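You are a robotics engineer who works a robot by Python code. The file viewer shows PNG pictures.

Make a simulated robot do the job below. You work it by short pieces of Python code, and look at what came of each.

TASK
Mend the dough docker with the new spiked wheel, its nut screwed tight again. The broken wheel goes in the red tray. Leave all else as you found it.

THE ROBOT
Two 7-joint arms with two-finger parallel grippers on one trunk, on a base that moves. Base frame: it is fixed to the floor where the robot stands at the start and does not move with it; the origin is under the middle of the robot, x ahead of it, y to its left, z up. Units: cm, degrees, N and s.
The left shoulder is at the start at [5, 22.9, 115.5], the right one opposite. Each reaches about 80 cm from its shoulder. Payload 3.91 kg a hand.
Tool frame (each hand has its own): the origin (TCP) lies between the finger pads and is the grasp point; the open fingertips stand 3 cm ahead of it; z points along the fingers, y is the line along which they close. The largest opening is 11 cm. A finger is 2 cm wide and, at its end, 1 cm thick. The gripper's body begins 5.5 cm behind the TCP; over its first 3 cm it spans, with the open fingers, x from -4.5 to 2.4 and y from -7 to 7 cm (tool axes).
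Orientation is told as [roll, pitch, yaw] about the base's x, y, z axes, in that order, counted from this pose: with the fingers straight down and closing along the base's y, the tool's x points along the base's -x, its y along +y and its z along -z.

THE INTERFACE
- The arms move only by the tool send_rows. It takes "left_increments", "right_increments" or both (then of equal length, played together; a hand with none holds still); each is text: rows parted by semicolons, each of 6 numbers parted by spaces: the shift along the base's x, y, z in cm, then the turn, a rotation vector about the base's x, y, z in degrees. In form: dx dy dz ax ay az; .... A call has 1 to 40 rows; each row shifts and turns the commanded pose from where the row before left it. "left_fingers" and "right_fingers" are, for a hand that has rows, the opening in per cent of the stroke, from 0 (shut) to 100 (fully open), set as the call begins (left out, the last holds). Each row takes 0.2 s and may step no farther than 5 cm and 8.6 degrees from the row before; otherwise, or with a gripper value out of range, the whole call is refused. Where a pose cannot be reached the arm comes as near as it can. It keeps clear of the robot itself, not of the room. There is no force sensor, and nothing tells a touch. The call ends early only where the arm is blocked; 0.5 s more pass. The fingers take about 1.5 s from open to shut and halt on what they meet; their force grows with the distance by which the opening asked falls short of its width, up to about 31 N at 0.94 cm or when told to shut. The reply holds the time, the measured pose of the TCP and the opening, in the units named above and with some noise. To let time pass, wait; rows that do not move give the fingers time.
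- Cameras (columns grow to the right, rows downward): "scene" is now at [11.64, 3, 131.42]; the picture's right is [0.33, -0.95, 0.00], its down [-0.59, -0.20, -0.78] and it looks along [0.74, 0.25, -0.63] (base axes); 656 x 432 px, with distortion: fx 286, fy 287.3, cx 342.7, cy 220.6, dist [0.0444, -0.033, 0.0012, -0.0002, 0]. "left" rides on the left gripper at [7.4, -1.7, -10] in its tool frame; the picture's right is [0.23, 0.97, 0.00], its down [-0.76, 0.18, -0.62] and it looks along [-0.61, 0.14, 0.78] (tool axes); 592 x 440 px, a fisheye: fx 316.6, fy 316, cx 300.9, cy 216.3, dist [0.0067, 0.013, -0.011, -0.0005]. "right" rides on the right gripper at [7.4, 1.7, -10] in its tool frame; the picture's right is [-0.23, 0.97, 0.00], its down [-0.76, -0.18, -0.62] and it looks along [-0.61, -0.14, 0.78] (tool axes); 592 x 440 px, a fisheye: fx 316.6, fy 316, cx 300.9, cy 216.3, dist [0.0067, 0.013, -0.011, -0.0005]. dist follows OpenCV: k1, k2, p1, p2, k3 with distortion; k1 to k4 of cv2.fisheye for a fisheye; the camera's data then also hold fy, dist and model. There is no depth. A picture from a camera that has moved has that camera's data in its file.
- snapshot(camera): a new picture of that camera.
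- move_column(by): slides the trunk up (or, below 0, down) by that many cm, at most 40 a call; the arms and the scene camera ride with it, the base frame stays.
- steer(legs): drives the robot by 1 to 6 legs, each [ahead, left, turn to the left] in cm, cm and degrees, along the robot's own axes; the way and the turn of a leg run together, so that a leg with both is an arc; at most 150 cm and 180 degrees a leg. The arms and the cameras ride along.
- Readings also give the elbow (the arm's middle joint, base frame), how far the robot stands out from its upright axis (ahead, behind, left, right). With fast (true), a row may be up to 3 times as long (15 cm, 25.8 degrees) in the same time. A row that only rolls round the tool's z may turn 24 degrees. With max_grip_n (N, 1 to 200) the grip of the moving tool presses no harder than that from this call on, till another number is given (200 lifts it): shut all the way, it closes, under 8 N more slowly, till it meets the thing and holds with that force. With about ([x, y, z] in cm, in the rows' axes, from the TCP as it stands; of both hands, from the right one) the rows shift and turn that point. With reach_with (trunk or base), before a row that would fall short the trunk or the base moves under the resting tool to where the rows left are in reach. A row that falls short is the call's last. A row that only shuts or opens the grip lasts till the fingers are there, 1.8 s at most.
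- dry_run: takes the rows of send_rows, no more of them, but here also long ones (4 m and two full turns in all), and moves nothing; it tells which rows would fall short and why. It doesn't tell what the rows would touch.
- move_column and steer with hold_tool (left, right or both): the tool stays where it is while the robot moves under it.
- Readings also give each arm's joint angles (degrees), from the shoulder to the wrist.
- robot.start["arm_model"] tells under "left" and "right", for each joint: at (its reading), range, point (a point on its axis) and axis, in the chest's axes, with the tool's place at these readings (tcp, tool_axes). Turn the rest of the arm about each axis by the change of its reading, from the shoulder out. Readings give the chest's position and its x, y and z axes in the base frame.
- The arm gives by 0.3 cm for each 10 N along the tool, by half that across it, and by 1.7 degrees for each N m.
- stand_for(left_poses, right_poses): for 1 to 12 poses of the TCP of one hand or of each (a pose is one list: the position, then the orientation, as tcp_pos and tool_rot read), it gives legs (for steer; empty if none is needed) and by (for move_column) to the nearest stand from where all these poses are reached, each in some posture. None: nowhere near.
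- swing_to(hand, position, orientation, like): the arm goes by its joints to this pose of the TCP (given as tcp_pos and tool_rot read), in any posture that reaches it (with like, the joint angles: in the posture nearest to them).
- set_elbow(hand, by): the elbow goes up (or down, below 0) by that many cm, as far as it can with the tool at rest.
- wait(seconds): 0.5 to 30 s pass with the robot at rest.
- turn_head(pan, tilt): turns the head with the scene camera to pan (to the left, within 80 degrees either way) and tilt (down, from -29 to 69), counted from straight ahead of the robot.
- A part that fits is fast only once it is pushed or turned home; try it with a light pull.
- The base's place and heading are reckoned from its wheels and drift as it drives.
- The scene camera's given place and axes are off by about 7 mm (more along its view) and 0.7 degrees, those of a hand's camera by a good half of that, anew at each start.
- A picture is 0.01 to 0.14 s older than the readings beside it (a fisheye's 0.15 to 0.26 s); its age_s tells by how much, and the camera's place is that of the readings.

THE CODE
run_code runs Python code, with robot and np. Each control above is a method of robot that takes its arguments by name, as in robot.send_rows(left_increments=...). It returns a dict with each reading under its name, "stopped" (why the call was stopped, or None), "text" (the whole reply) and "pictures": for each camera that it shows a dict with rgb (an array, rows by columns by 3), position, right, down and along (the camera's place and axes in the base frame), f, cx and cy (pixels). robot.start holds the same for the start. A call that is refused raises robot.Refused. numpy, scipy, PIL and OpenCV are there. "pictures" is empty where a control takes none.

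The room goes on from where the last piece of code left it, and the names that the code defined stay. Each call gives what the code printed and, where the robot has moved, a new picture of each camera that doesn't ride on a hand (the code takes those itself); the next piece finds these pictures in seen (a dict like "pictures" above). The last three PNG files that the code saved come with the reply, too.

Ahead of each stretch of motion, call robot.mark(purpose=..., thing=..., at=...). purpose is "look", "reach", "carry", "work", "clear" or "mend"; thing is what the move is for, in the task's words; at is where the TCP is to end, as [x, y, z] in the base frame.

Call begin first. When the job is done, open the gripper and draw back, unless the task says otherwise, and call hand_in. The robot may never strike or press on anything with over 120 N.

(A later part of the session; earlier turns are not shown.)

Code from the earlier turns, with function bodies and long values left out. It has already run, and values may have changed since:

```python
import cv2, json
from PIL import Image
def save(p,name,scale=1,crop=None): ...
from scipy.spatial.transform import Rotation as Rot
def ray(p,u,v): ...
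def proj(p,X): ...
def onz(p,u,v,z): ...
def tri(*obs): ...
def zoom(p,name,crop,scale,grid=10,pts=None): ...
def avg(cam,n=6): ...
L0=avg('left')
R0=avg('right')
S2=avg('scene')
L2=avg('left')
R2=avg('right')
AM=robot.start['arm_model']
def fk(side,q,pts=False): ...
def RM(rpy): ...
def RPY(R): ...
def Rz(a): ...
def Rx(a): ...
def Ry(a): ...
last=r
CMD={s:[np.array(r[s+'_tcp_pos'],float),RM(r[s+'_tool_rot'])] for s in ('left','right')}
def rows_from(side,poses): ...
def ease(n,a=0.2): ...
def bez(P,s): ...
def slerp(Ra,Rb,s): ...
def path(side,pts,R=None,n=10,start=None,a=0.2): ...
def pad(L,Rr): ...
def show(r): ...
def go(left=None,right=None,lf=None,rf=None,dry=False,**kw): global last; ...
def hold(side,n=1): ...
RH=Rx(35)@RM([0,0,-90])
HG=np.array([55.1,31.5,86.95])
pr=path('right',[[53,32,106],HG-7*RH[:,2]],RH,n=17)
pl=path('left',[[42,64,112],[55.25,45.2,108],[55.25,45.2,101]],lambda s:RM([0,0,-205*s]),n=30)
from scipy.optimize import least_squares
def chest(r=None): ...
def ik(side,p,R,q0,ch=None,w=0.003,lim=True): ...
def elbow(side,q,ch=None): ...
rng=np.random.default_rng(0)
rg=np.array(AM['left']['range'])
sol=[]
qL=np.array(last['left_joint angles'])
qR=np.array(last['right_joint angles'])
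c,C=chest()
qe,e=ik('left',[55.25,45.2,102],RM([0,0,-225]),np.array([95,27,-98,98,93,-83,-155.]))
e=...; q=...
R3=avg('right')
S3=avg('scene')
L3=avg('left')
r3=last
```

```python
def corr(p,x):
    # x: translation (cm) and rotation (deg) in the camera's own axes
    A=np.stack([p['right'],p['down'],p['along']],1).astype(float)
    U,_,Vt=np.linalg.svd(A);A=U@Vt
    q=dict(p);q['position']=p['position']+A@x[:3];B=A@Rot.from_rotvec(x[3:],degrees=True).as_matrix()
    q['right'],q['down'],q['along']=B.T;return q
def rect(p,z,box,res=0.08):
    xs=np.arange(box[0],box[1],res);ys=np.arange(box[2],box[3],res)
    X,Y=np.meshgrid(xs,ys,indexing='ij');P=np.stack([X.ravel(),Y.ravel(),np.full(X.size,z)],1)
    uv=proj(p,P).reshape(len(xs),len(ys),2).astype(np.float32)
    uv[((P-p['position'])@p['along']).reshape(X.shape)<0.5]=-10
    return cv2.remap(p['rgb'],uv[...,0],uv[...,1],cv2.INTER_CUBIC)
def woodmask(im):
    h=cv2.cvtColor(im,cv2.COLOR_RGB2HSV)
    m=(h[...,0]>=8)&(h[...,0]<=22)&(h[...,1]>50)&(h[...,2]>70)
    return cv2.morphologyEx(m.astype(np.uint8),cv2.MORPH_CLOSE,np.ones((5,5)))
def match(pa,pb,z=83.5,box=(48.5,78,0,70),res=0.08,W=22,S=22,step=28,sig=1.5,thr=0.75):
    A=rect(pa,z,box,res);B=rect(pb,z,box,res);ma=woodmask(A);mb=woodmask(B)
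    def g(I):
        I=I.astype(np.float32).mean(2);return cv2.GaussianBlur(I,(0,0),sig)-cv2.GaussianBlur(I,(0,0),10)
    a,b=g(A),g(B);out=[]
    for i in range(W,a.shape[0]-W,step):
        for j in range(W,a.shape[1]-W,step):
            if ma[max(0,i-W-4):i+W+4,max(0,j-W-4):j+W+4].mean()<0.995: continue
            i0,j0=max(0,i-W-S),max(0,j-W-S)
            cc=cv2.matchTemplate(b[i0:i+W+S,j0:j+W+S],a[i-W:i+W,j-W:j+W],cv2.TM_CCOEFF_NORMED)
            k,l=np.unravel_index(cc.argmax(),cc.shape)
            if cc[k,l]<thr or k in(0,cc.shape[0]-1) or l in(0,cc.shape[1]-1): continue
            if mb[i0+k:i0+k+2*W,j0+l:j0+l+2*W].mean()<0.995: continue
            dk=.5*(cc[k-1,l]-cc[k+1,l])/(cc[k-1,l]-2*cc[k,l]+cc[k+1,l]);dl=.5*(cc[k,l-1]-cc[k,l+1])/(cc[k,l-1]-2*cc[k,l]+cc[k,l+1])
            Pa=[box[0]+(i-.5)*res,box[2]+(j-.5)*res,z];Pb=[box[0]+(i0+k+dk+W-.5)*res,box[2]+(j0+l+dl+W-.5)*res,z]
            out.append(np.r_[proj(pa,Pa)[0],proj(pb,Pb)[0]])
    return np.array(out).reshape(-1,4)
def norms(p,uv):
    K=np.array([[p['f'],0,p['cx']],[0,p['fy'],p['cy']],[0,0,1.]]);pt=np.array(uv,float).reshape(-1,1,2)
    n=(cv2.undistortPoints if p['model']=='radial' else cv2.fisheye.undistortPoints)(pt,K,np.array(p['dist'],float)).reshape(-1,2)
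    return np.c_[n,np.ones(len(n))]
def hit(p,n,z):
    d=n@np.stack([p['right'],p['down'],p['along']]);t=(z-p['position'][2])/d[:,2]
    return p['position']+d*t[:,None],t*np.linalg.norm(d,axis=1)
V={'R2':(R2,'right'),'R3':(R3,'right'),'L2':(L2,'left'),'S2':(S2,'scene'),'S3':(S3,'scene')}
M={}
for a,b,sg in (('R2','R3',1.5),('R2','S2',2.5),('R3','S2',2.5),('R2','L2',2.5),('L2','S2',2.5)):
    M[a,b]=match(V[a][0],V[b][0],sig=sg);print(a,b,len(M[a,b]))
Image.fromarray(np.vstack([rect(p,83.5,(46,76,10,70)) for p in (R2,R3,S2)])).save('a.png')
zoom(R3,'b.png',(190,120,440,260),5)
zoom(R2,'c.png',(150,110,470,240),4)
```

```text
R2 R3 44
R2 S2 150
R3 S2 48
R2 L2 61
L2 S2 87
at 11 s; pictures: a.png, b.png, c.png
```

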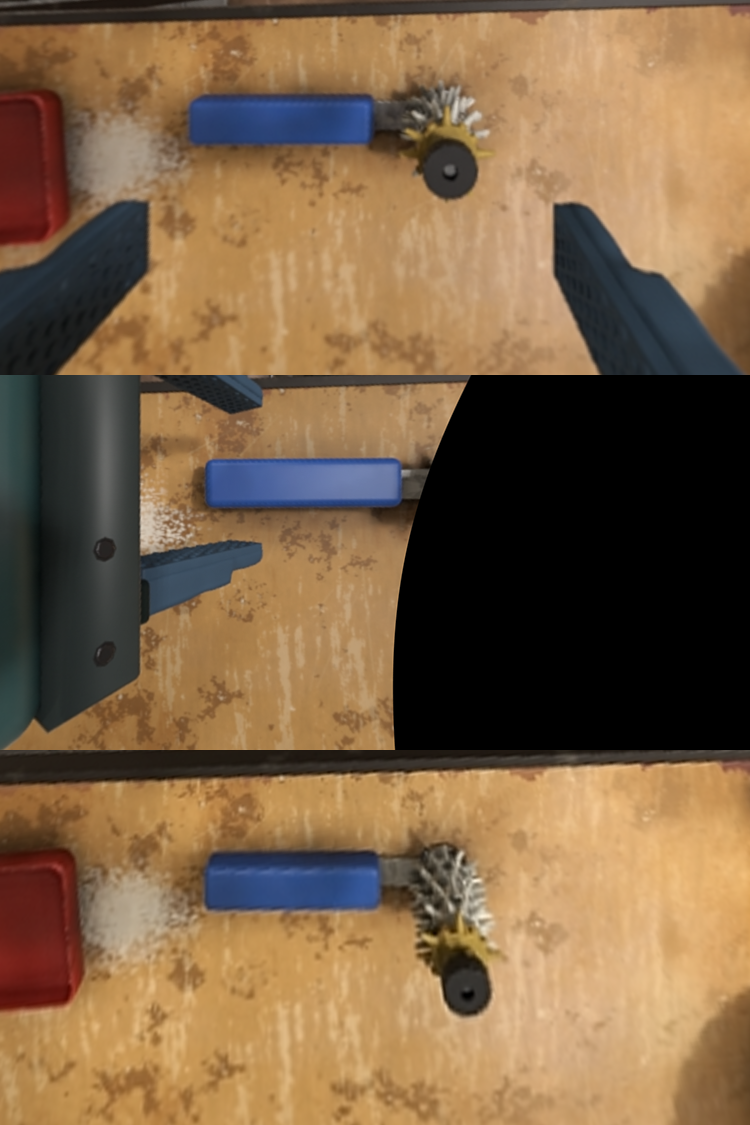

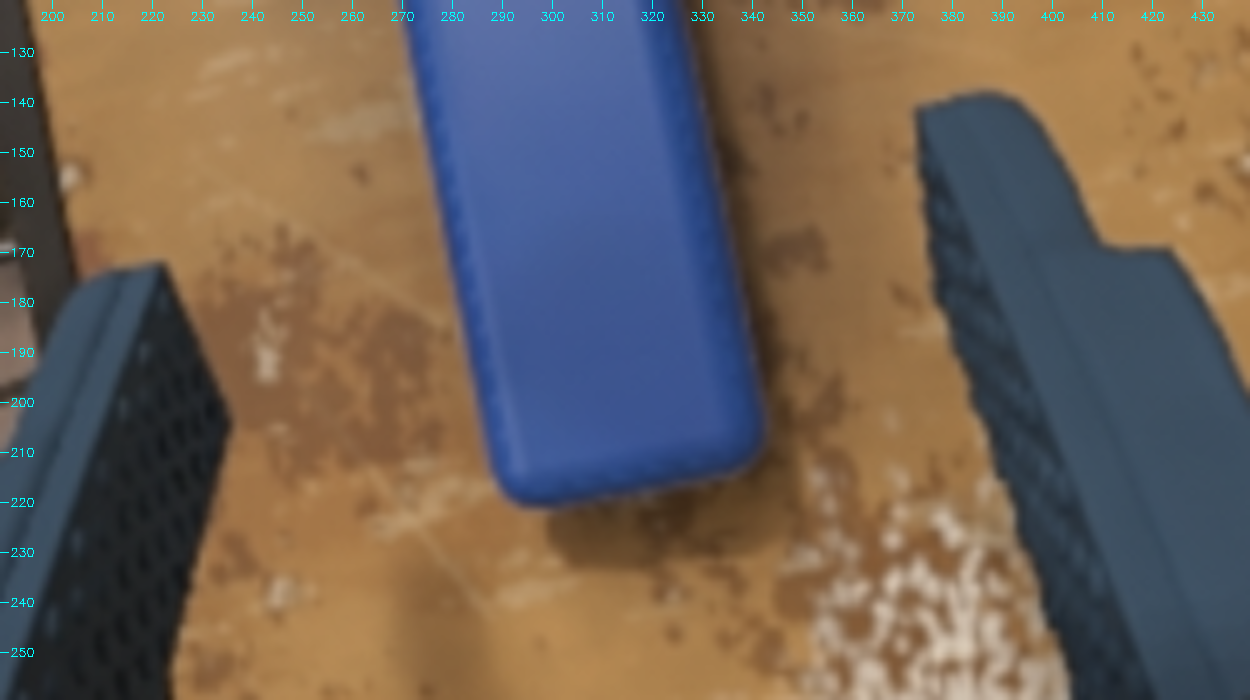

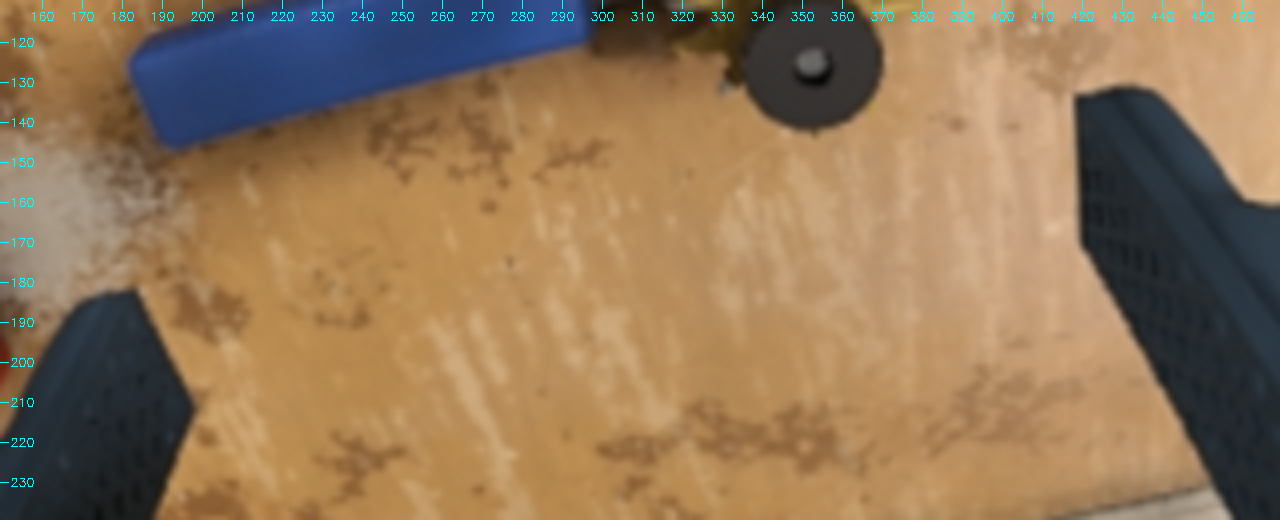

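```python
def toolcam(side):
    s=1 if side=='right' else -1
    p=dict(R2 if side=='right' else L2)
    # nominal camera in the tool frame, from the readings at the start
    r0=robot.start;T=RM(r0[side+'_tool_rot']);q=R0 if side=='right' else L0
    pos=np.array([7.4,1.7*s,-10.]);al=-pos/np.linalg.norm(pos)
    A=T.T@np.stack([q['right'],q['down'],q['along']],1)
    p['position']=T.T@(q['position']-np.array(r0[side+'_tcp_pos']));p['right'],p['down'],p['along']=A.T
    return p
TC={s:toolcam(s) for s in ('left','right')}
for s in TC: print(s,[TC[s][k].round(4) for k in ('position','right','down','along')])
FT=[('right',[1,-5.485,3],(183.3,181.8)),('right',[-1,-5.485,3],(198.3,211.7)),('right',[1,5.485,3],(418,133.3)),('right',[-1,5.485,3],(419.8,170.5)),
    ('right',[1,-3.385,3],(222.2,172)),('right',[-1,-3.385,3],(236,204)),('right',[1,3.385,3],(372.7,141))]
for s,X,uv in FT: print(X,uv,proj(TC[s],X).round(1))
zoom(L2,'a.png',(140,110,460,240),4)
```

```text
left [array([  7.515 ,  -1.7425, -10.0493]), array([ 0.2278,  0.9737, -0.0004]), array([-0.7629,  0.1781, -0.6215]), array([-0.6052,  0.1419,  0.7834])]
right [array([ 7.4173,  1.66  , -9.9271]), array([-0.2267,  0.974 , -0.0007]), array([-0.7605, -0.1775, -0.6246]), array([-0.6086, -0.1412,  0.7809])]
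[1, -5.485, 3] (183.3, 181.8) [[189.9 177.6]]
[-1, -5.485, 3] (198.3, 211.7) [[205.1 208.7]]
[1, 5.485, 3] (418, 133.3) [[414.5 131.4]]
[-1, 5.485, 3] (419.8, 170.5) [[416.  168.2]]
[1, -3.385, 3] (222.2, 172) [[228.1 168.2]]
[-1, -3.385, 3] (236, 204) [[241.7 201.1]]
[1, 3.385, 3] (372.7, 141) [[370.3 138.7]]
at 11 s; pictures: a.png
```

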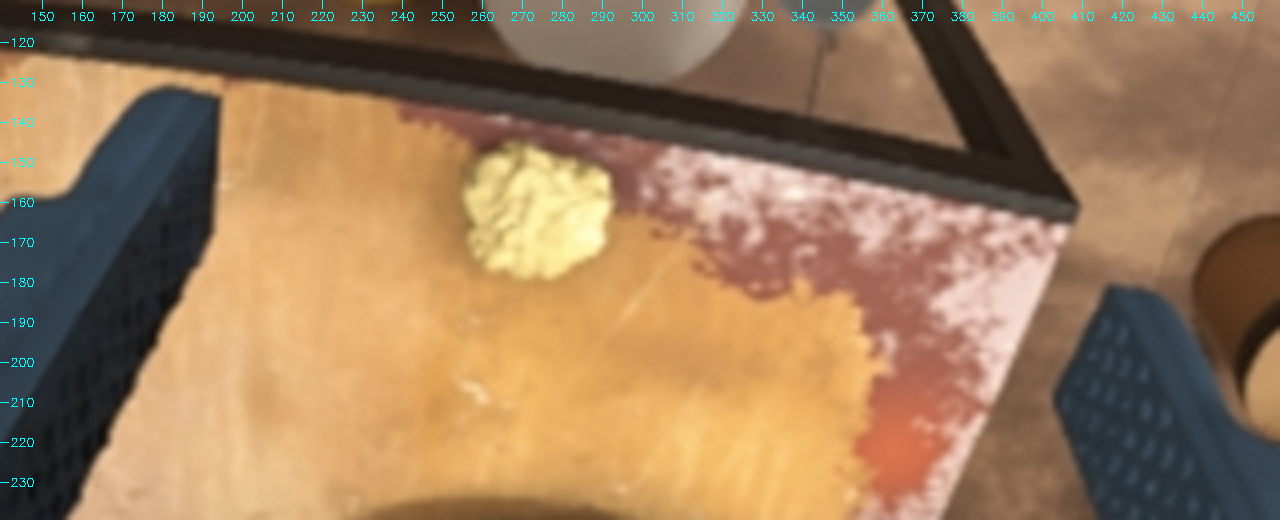

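```python
for side,s in (('right',1),('left',-1)):
    al=np.array([-0.607,-0.1415*s,0.782]);al/=np.linalg.norm(al);rt=np.array([-0.227*s,0.974,0]);rt-=al*(al@rt);rt/=np.linalg.norm(rt)
    TC[side].update(position=np.array([7.4,1.7*s,-10.]),along=al,right=rt,down=np.cross(al,rt))
FT+=[('left',[1,-5.5,3],(194.3,134)),('left',[-1,-5.5,3],(193,166.5)),('left',[1,5.5,3],(416.5,180.8)),('left',[-1,5.5,3],(402.8,208))]
CAL={c:np.zeros(6) for c in('left','right','scene')}
def BA(V,M,PT=(),verbose=True):
    names=sorted({k for ab in M for k in ab}|{o[0] for pt in PT for o in pt}); N={ab:(norms(V[ab[0]][0],m[:,:2]),norms(V[ab[1]][0],m[:,2:])) for ab,m in M.items() if len(m)}
    def un(x):
        cal={'left':x[0:6],'right':x[6:12],'scene':x[12:18]}
        return cal,x[18],x[19:22],{n:corr(corr(V[n][0],cal[V[n][1]]),x[22+6*i:28+6*i]) for i,n in enumerate(names)}
    def f(x):
        cal,z,ft,P=un(x);res=[]
        for (a,b),(na,nb) in N.items():
            Xa,da=hit(P[a],na,z);Xb,db=hit(P[b],nb,z);e=((Xa-Xb)[:,:2]/(np.hypot(da,db)[:,None]/300*0.6))
            res.append((e/np.sqrt(np.sqrt(1+(e**2).sum(1,keepdims=True)/2))).ravel()*min(1,np.sqrt(40/len(na))))
        for pt in PT:
            X=tri(*[(P[n],u,v) for n,u,v in pt])[0]
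            for n,u,v in pt: res.append((proj(P[n],X)[0]-(u,v))/0.5)
        for s,X,uv in FT:
            X=np.array(X,float);X=X+[np.sign(X[0])*ft[0],np.sign(X[1])*ft[1],ft[2]]
            res.append((proj(corr(TC[s],cal[s]),X)[0]-uv)/0.8)
        res+=[x[0:6]/[.2,.2,.35,.3,.3,.3],x[6:12]/[.2,.2,.35,.3,.3,.3],x[12:18]/[.35,.35,.6,.5,.5,.5],ft/[.15,.1,.08]]
        res+=[(x[22:].reshape(-1,6)/[.04,.04,.04,.06,.06,.06]).ravel()]
        return np.concatenate(res)
    x0=np.zeros(22+6*len(names));x0[18]=83.5
    s=least_squares(f,x0);cal,z,ft,P=un(s.x);cov=np.linalg.inv(s.jac.T@s.jac);sd=np.sqrt(np.diag(cov))
    if verbose:
        for i,c in enumerate(('left','right','scene')): print(c,cal[c].round(2),sd[6*i:6*i+6].round(2))
        print('z',round(z,2),sd[18].round(2),'ft',ft.round(2),'rms',np.sqrt(np.mean(s.fun**2)).round(2))
    return cal,z,P
PT=[[('S2',330.7,198.1),('R2',352.8,126.3),('L2',69.5,199.6)]]
CAL,ZT,P=BA(V,M,PT)
print('nut',tri(*[(P[n],u,v) for n,u,v in PT[0]]))
for u,v in [(253.5,30),(287.5,214),(302.5,22),(342.5,205),(315,219),(280,17)]: print(u,v,onz(P['R3'],u,v,ZT+1.9).round(2))
for u,v in [(186,119),(288,90.2)]: print('near bottom',onz(P['R2'],u,v,ZT+.2))
for u,v in [(193,147.3),(296,120.3)]: print('far top',onz(P['R2'],u,v,ZT+2.1))
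```

```text
left [-0.28 -0.01 -0.33 -0.09 -0.07 -0.14] [0.03 0.06 0.12 0.12 0.09 0.09]
right [ 0.04 -0.22  0.51 -0.1   0.14 -0.09] [0.03 0.05 0.12 0.12 0.1  0.1 ]
scene [ 0.29  0.09 -0.67  0.07 -0.21  0.11] [0.15 0.15 0.14 0.15 0.14 0.11]
z 84.1 0.11 ft [-0.06  0.08 -0.06] rms 0.23
nut (array([54.87824014, 45.17291534, 94.5028994 ]), [0.02, 0.02, 0.02])
253.5 30 [53.25 39.67 86.  ]
287.5 214 [53.29 27.24 86.  ]
302.5 22 [56.51 39.35 86.  ]
342.5 205 [56.61 27.18 86.  ]
315 219 [54.86 26.65 86.  ]
280 17 [55.15 40.16 86.  ]
near bottom [53.46954549 26.83949406 84.30441787]
near bottom [53.38005292 39.58473696 84.30441787]
far top [56.59009073 27.12660073 86.20441787]
far top [56.46195793 39.7843535  86.20441787]
at 11 s; pictures: none, as the robot has not moved
```

```python
def toolpose(p,side):
    A=np.stack([p['right'],p['down'],p['along']],1);U,_,Vt=np.linalg.svd(A);A=U@Vt
    B=np.stack([TC[side][k] for k in('right','down','along')],1);R=A@B.T
    return p['position']-R@TC[side]['position'],R
for p,s in ((R3,'right'),(R2,'right'),(L2,'left'),(L3,'left')):
    t,R=toolpose(p,s);print(s,t.round(2),RPY(R).round(2))
t,R=toolpose(R3,'right');CMD['right'][0]=(t+np.array(r3['right_tcp_pos']))/2
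HG=np.array([54.93,31.5,87.5])
robot.mark(purpose='reach',thing="the dough docker's handle",at=HG.tolist())
go(None,path('right',[HG],RH,n=6))
robot.mark(purpose='work',thing="hold the dough docker's handle",at=HG.tolist())
go(None,hold('right'),rf=0)
R4=avg('right',4);zoom(R4,'a.png',(0,0,592,440),2,grid=50)
```

```text
right [55.   27.42 92.79] [ -0.08  35.07 -90.06]
right [ 51.34  41.44 109.72] [ 0.   -0.   -0.23]
left [ 34.81  73.87 113.85] [ 0.08 -0.1  -0.07]
left [ 34.81  73.87 113.85] [ 0.07 -0.1  -0.07]
stopped None t 12.5
left [34.89, 73.9, 113.67] [0.1, -0.2, -0.1] open 11.0 err [0. 0. 0.] [0. 0. 0.] q [33.2, 121.2, -8.9, 129.5, 127.4, -93.2, 28.9] elb [7.68, 86.96, 129.76]
right [54.91, 31.49, 87.35] [0.1, 34.9, -89.8] open 6.77 err [-0.02 -0.01 -0.15] [-0.1 -0.1  0.1] q [66.6, 39.9, -82.0, 99.3, -87.9, 56.6, -38.3] elb [37.64, -4.24, 105.65]
chest [9.81, 37.26, 115.53] [9.25, 37.22, -0.2] [50.8, 29.5, 57.0, 47.7]
stopped None t 14.1
left [34.91, 73.9, 113.67] [0.1, -0.2, -0.1] open 11.0 err [0.02 0.   0.  ] [0. 0. 0.] q [33.2, 121.2, -8.9, 129.5, 127.4, -93.2, 28.9] elb [7.68, 86.96, 129.76]
right [54.93, 31.57, 87.51] [0.2, 34.7, -89.9] open 3.35 err [0.   0.07 0.01] [-0.3 -0.2 -0. ] q [66.8, 39.6, -82.1, 99.3, -88.2, 56.9, -37.9] elb [37.88, -3.81, 105.75]
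chest [9.83, 37.26, 115.53] [9.25, 37.22, -0.2] [50.8, 29.5, 57.0, 47.6]
at 14 s; pictures: scene, a.png
```

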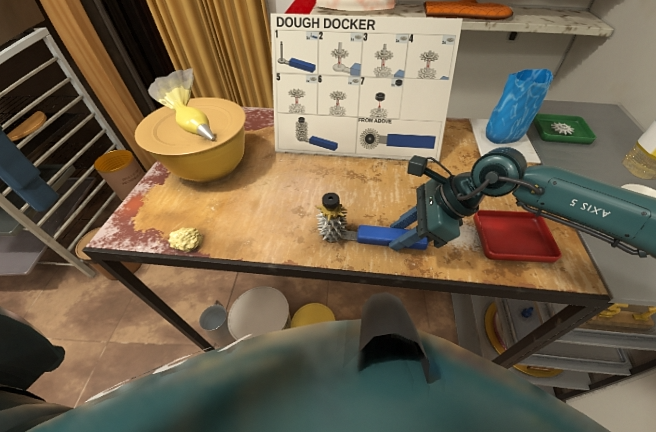

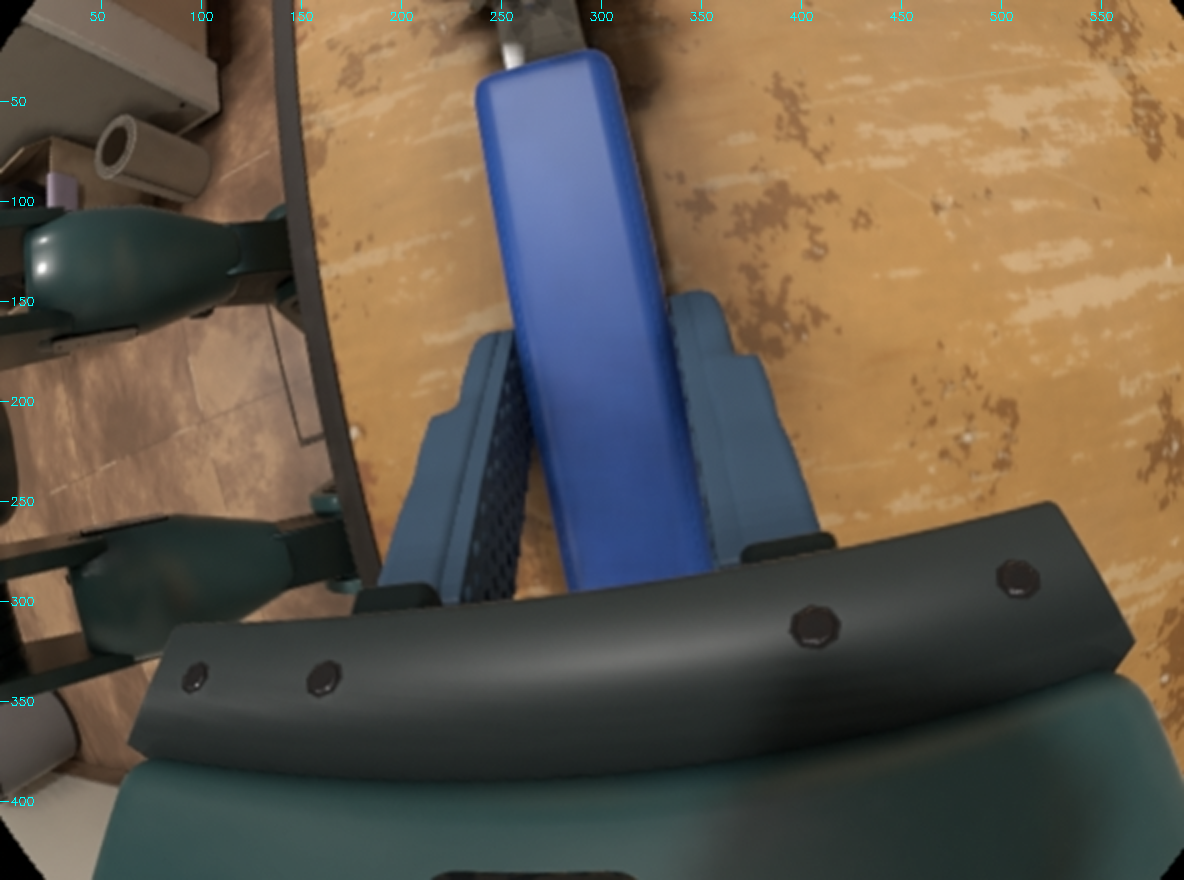

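```python
NUT=np.array([54.88,45.17])
robot.mark(purpose='reach',thing='the nut',at=[54.88,45.17,96.3])
qe,e=ik('left',[54.88,45.17,102],RM([0,0,-228]),np.array([95,27,-98,98,93,-83,-160.]));print(qe.round(1))
r=robot.swing_to(hand='left',position=[54.88,45.17,102],orientation=[0,0,132],like=qe.round(1).tolist())
CMD['left']=[np.array([54.88,45.17,102.]),RM([0,0,132])];last=r;show(r)
L5=avg('left');S5=avg('scene');zoom(L5,'a.png',(0,0,592,440),2,grid=50)
```

```text
[ 101.    27.6  -94.1   98.    99.8  -89.7 -157.9]
stopped None t 18.4
left [54.85, 45.21, 102.15] [0.1, 0.1, 132.1] open 11.0 err [-0.03  0.04  0.15] [-0.1  0.   0.1] q [98.2, 27.6, -90.1, 97.8, 97.8, -92.6, -157.4] elb [43.22, 72.79, 119.43]
right [54.96, 31.56, 87.49] [0.2, 34.7, -89.9] open 3.35 err [ 0.03  0.06 -0.01] [-0.3 -0.2 -0. ] q [68.0, 39.8, -83.3, 99.3, -87.3, 56.2, -38.0] elb [37.81, -3.88, 106.31]
chest [9.88, 37.26, 115.3] [9.25, 37.22, -0.2] [53.9, 29.5, 41.2, 47.6]
at 18 s; pictures: scene, a.png
```

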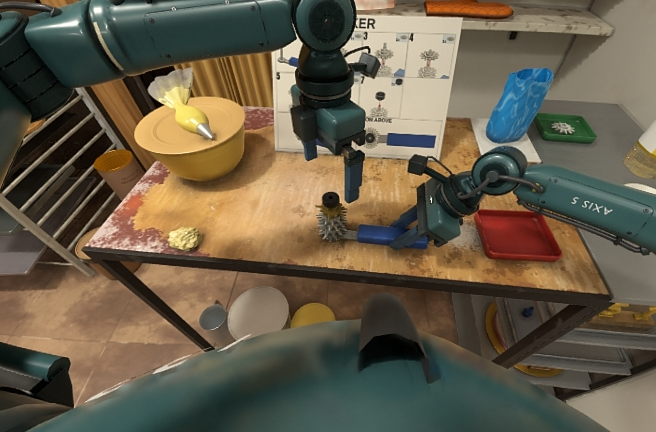

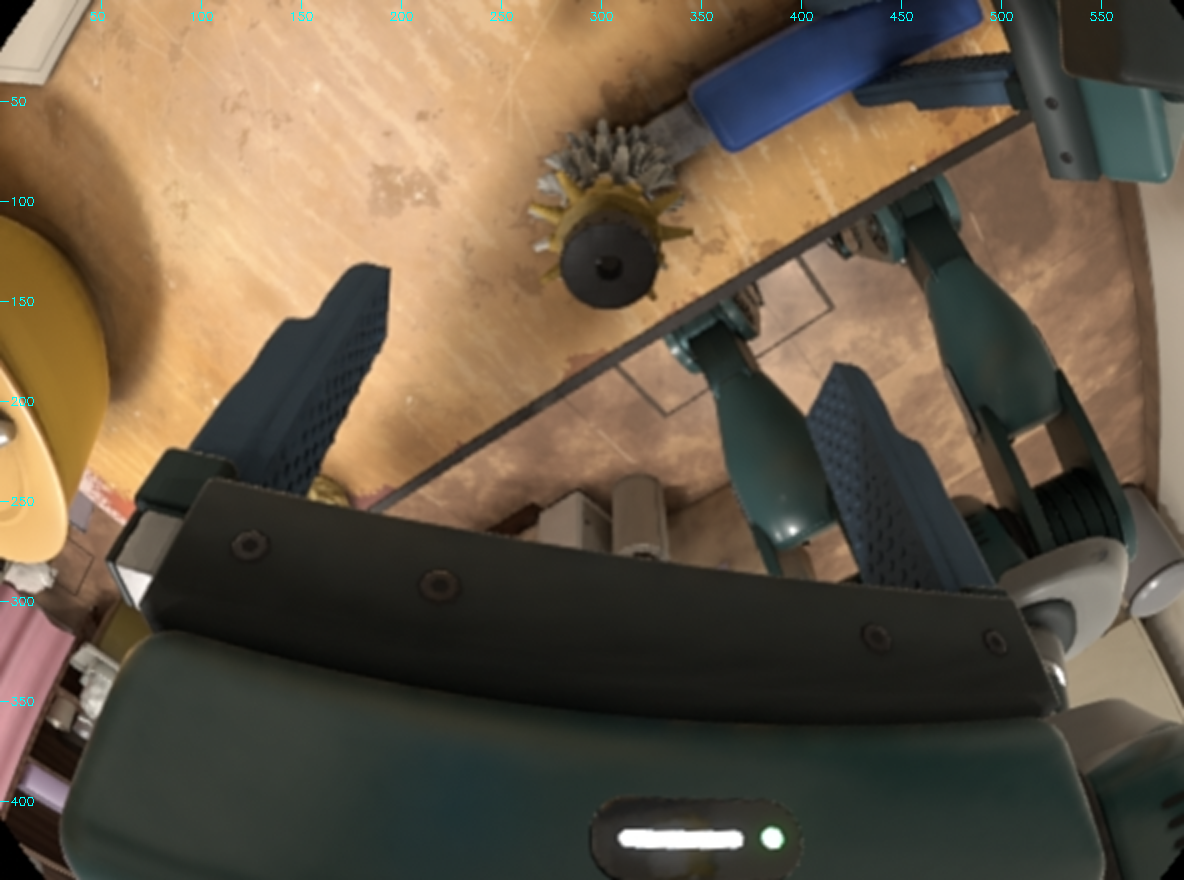

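```python
V.update(L5=(L5,'left'),R4=(R4,'right'),S5=(S5,'scene'))
def C_(n): return corr(V[n][0],CAL[V[n][1]])
for a,b,sg in (('R2','L5',1.5),('L5','S2',2.5),('L5','R3',1.5),('R3','R4',1.5),('L5','L2',2.5),('S2','S5',2.)):
    M[a,b]=match(C_(a),C_(b),z=ZT,sig=sg,S=10,step=24);print(a,b,len(M[a,b]))
CAL,ZT,P=BA(V,M,PT)
print('nut',tri(*[(P[n],u,v) for n,u,v in PT[0]]))
def circ(c,r,z,n=36): 
    a=np.linspace(0,2*np.pi,n,endpoint=False);return np.c_[c[0]+r*np.cos(a),c[1]+r*np.sin(a),np.full(n,z)]
zoom(L5,'a.png',(255,50,355,165),9,pts=np.r_[proj(P['L5'],circ(NUT,1.5,94.5)),proj(P['L5'],circ(NUT,.42,94.5,12))])
zoom(S5,'b.png',(310,185,355,248),16,grid=5,pts=proj(P['S5'],circ(NUT,1.5,94.5)))
print(toolpose(L5,'left')[0],RPY(toolpose(L5,'left')[1]))
```

```text
R2 L5 23
L5 S2 66
L5 R3 0
R3 R4 30
L5 L2 21
S2 S5 167
left [-0.28  0.02 -0.36 -0.07 -0.09 -0.17] [0.03 0.05 0.11 0.1  0.08 0.08]
right [ 0.04 -0.19  0.49 -0.1   0.13 -0.09] [0.03 0.05 0.1  0.11 0.1  0.09]
scene [ 0.35  0.14 -0.72  0.1  -0.24  0.13] [0.13 0.13 0.13 0.12 0.12 0.09]
z 84.08 0.09 ft [-0.06  0.08 -0.09] rms 0.25
nut (array([54.88290603, 45.14396311, 94.48456446]), [0.01, 0.01, 0.01])
[ 54.83392795  45.10647966 102.06468545] [  0.15218535  -0.07839762 132.1618937 ]
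at 18 s; pictures: a.png, b.png
```

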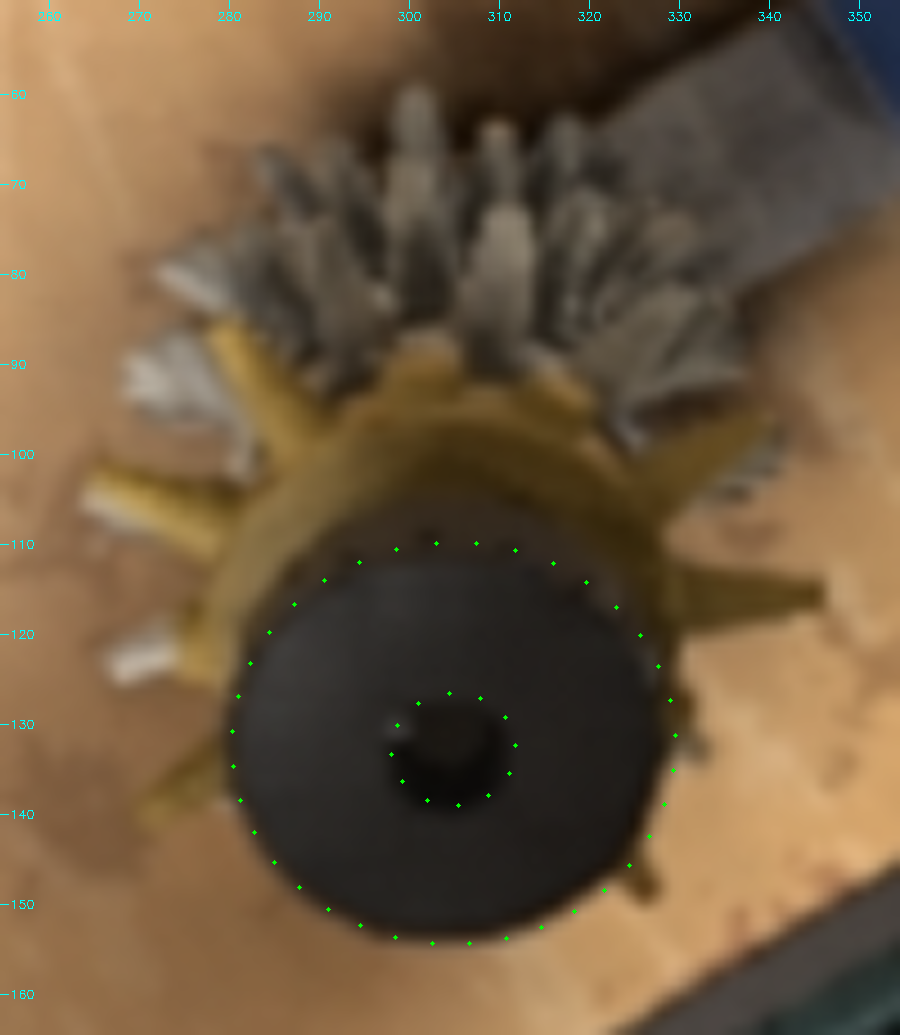

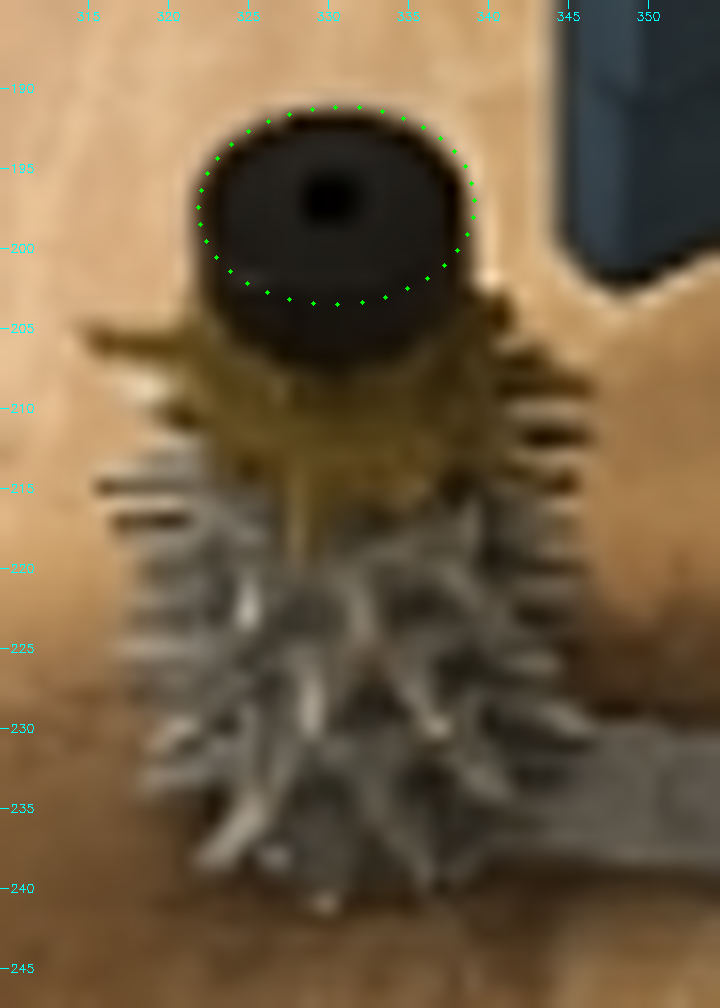

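```python
go(path('left',[[54.89,45.16,96.3]],n=6),lf=42)
L6=avg('left',3)
robot.mark(purpose='work',thing='unscrew the nut',at=[54.89,45.16,96.3])
go(hold('left'),lf=0)
L7=avg('left',3);S7=avg('scene',3)
zoom(L6,'a.png',(220,90,380,240),6,pts=np.r_[proj(corr(L6,CAL['left']),circ(NUT,1.5,94.5))])
zoom(L7,'b.png',(220,90,380,240),6,pts=np.r_[proj(corr(L7,CAL['left']),circ(NUT,1.5,94.5))])
zoom(S7,'c.png',(300,170,365,248),13,grid=5)
```

```text
stopped None t 20.0
left [54.86, 45.12, 96.33] [0.1, 0.1, 132.0] open 4.58 err [-0.03 -0.04  0.03] [-0.1  0.  -0. ] q [93.1, 27.8, -94.0, 98.8, 92.4, -87.0, -156.9] elb [43.01, 72.76, 116.74]
right [54.95, 31.56, 87.48] [0.2, 34.7, -89.9] open 3.35 err [ 0.02  0.06 -0.02] [-0.3 -0.2 -0. ] q [67.9, 39.7, -83.4, 99.2, -87.3, 56.1, -38.1] elb [38.02, -4.04, 106.09]
chest [9.83, 37.28, 115.36] [9.25, 37.22, -0.2] [53.9, 29.5, 41.4, 47.6]
stopped None t 20.8
left [54.9, 45.17, 96.3] [0.0, 0.0, 132.1] open 2.9 err [0.01 0.01 0.  ] [0.  0.  0.1] q [93.1, 27.8, -94.0, 98.7, 92.3, -87.1, -156.9] elb [43.01, 72.76, 116.74]
right [54.93, 31.53, 87.47] [0.1, 34.9, -89.7] open 3.35 err [ 0.    0.03 -0.03] [-0.1 -0.1  0.2] q [67.8, 39.8, -83.3, 99.2, -87.2, 56.1, -38.3] elb [38.16, -4.05, 106.04]
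chest [9.83, 37.29, 115.36] [9.25, 37.22, -0.2] [53.9, 29.5, 41.5, 47.6]
at 21 s; pictures: scene, a.png, b.png, c.png
```

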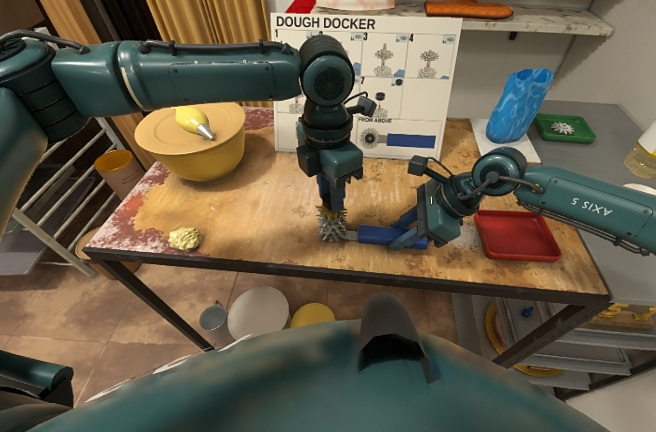

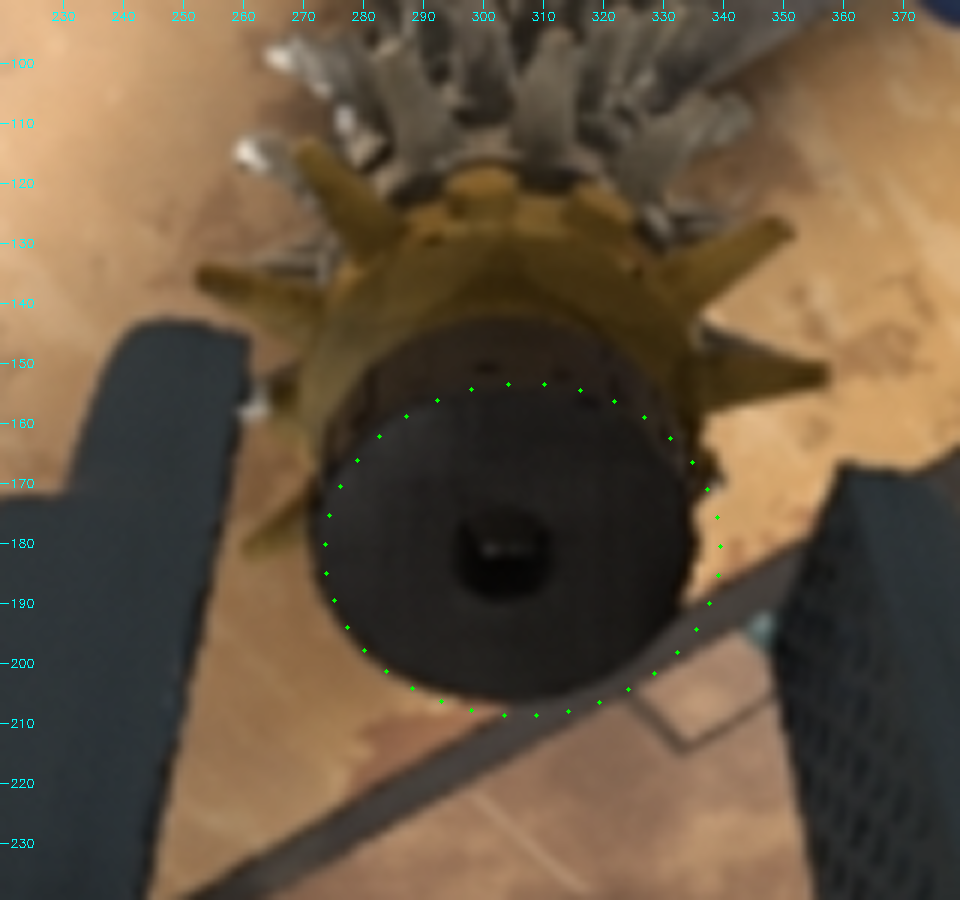

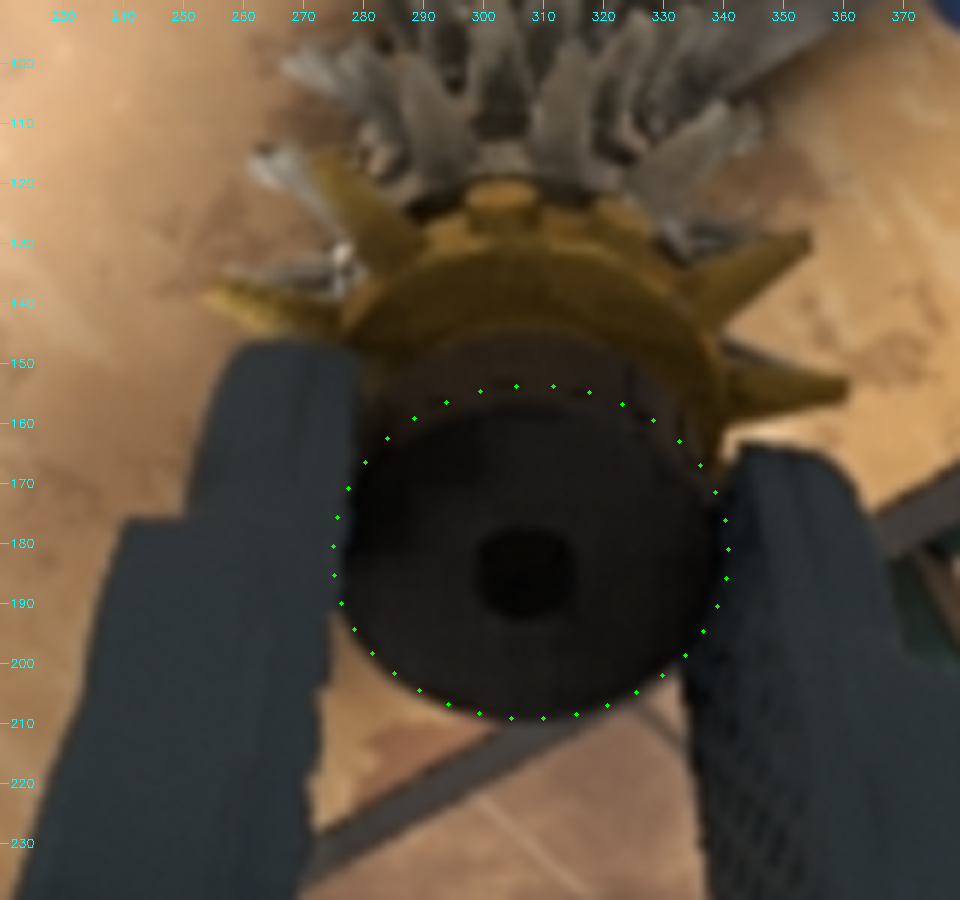

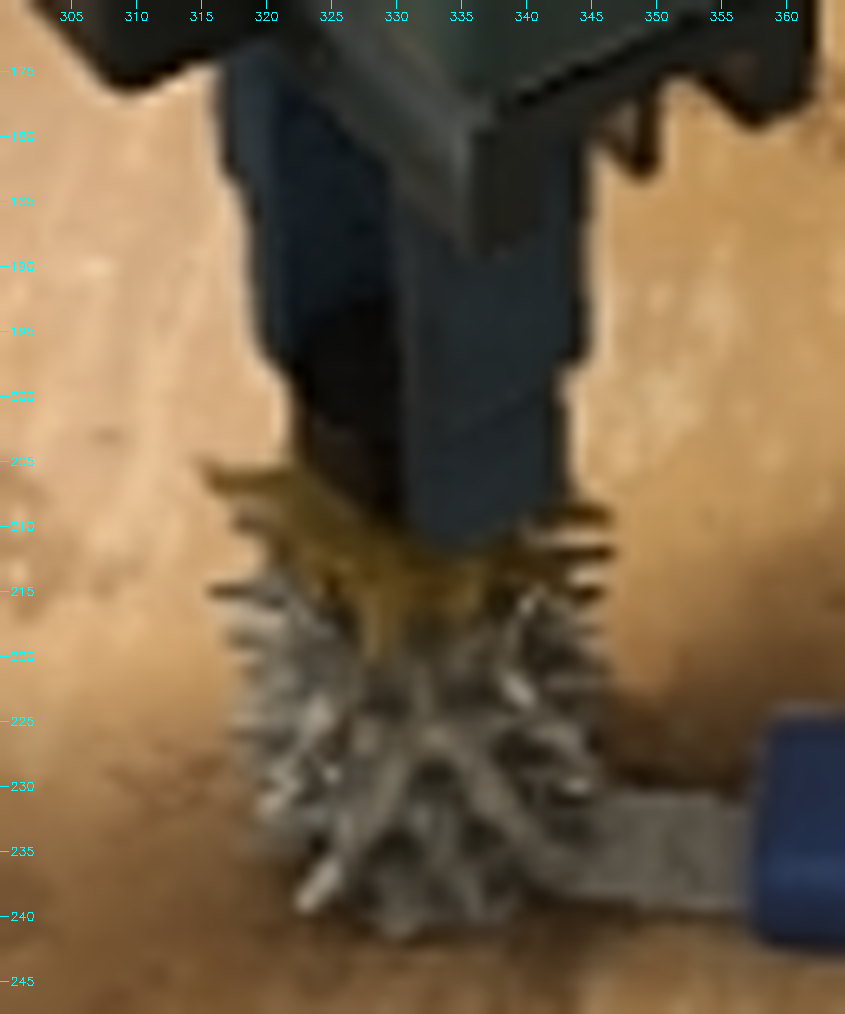

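```python
def twist(side,ang,dz,n,a=0.15):
    p,R=CMD[side];return [(p+[0,0,dz*s],Rz(ang*s)@R) for s in ease(n,a)]
print(robot.dry_run(left_increments='0 0 0.02 0 0 20; 0 0 0.02 0 0 20')['text'])
go(twist('left',138,0.06,20))
L8=avg('left',3);S8=avg('scene',3)
zoom(L8,'b.png',(220,90,380,240),6,pts=np.r_[proj(corr(L8,CAL['left']),circ(NUT,1.5,94.5))])
zoom(S8,'c.png',(300,170,365,248),13,grid=5)
```

```text
every row is in reach
stopped None t 25.2
left [54.98, 45.29, 96.33] [-0.1, 0.0, -89.8] open 2.9 err [ 0.09  0.13 -0.03] [-0.   0.1  0.2] q [94.7, 27.8, -95.8, 98.7, 93.6, -85.7, -19.1] elb [43.06, 73.01, 117.3]
right [55.08, 31.47, 87.47] [0.2, 35.0, -89.7] open 3.35 err [ 0.15 -0.03 -0.03] [ 0.  -0.2  0.2] q [67.8, 39.9, -83.3, 99.3, -87.2, 56.1, -38.3] elb [38.16, -4.05, 106.04]
chest [9.89, 37.34, 115.28] [9.25, 37.23, -0.2] [50.9, 29.5, 41.5, 47.7]
at 25 s; pictures: scene, b.png, c.png
```

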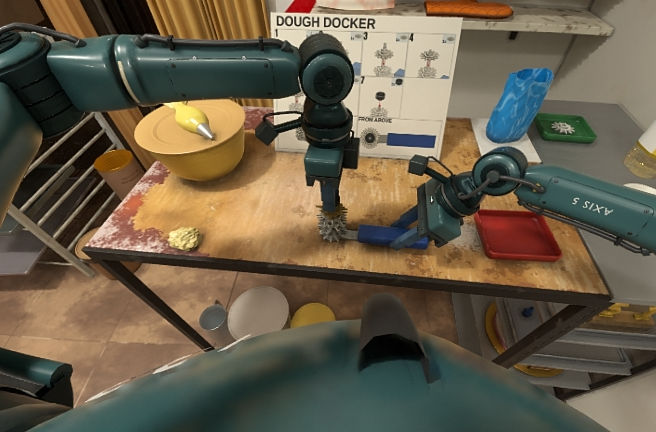

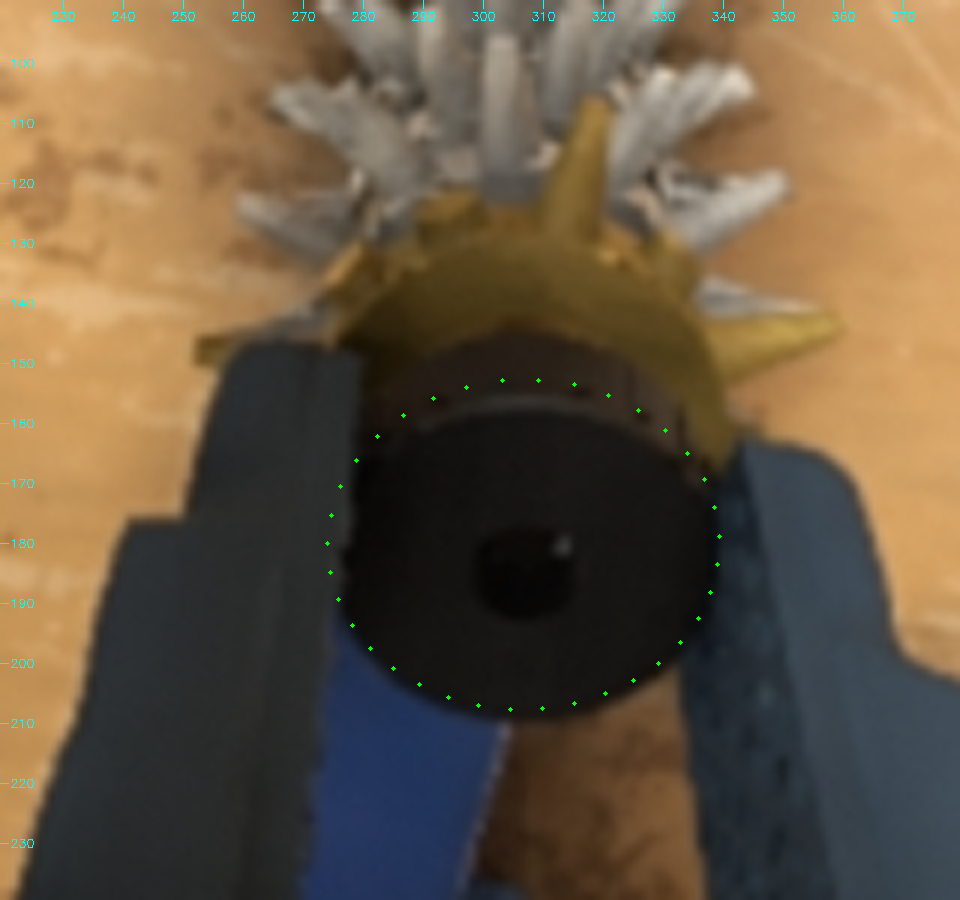

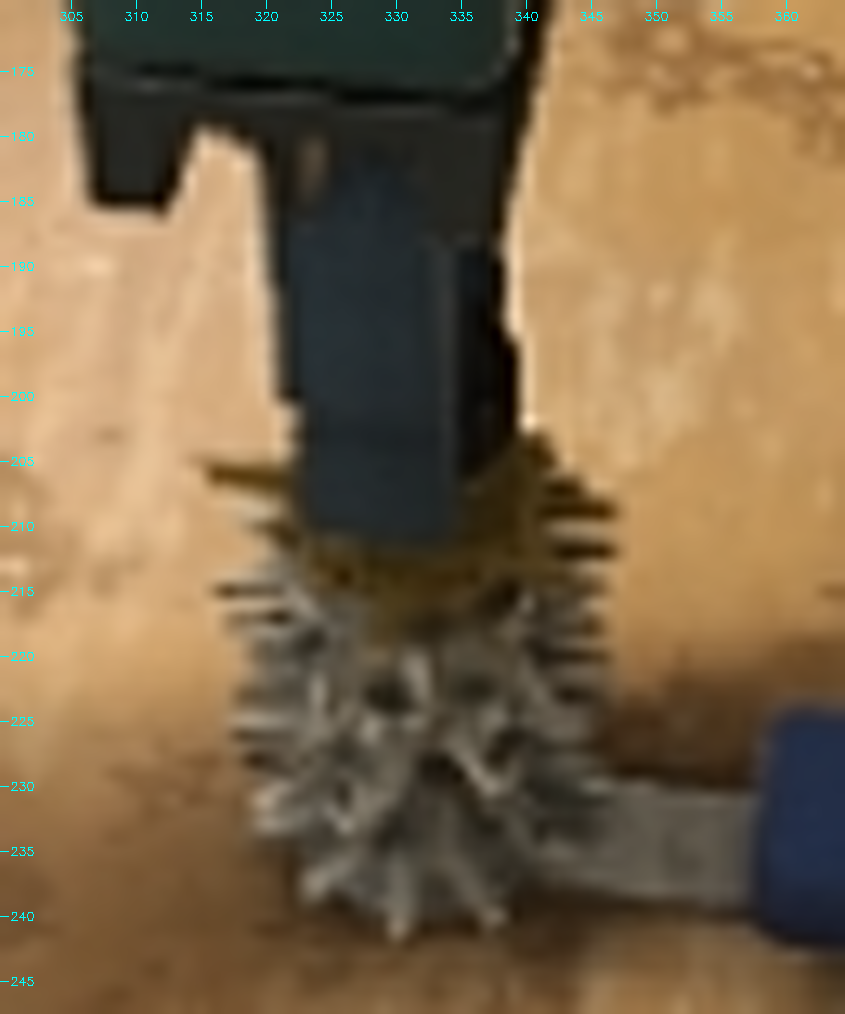

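```python
try: go(twist('left',180,0.1,12))
except robot.Refused as e:
    print('refused',e); go(twist('left',180,0.1,25))
L9=avg('left',3);S9=avg('scene',3)
zoom(L9,'b.png',(220,90,380,240),6,pts=np.r_[proj(corr(L9,CAL['left']),circ(NUT,1.5,94.5))])
zoom(S9,'c.png',(300,170,365,248),13,grid=5)
```

```text
stopped None t 28.0
left [54.87, 45.15, 96.5] [-0.2, 0.1, 90.1] open 2.9 err [-0.02 -0.01  0.04] [-0.1 -0.2  0.1] q [98.3, 27.3, -100.9, 99.0, 96.1, -81.8, 160.8] elb [43.16, 72.74, 119.43]
right [55.05, 31.5, 87.5] [0.2, 35.0, -89.6] open 3.35 err [0.12 0.   0.  ] [ 0.  -0.2  0.3] q [67.5, 39.7, -83.5, 99.0, -87.4, 55.8, -38.6] elb [37.95, -3.43, 106.25]
chest [9.8, 37.31, 115.71] [9.25, 37.22, -0.2] [50.8, 29.5, 41.6, 47.6]
at 28 s; pictures: scene, b.png, c.png
```

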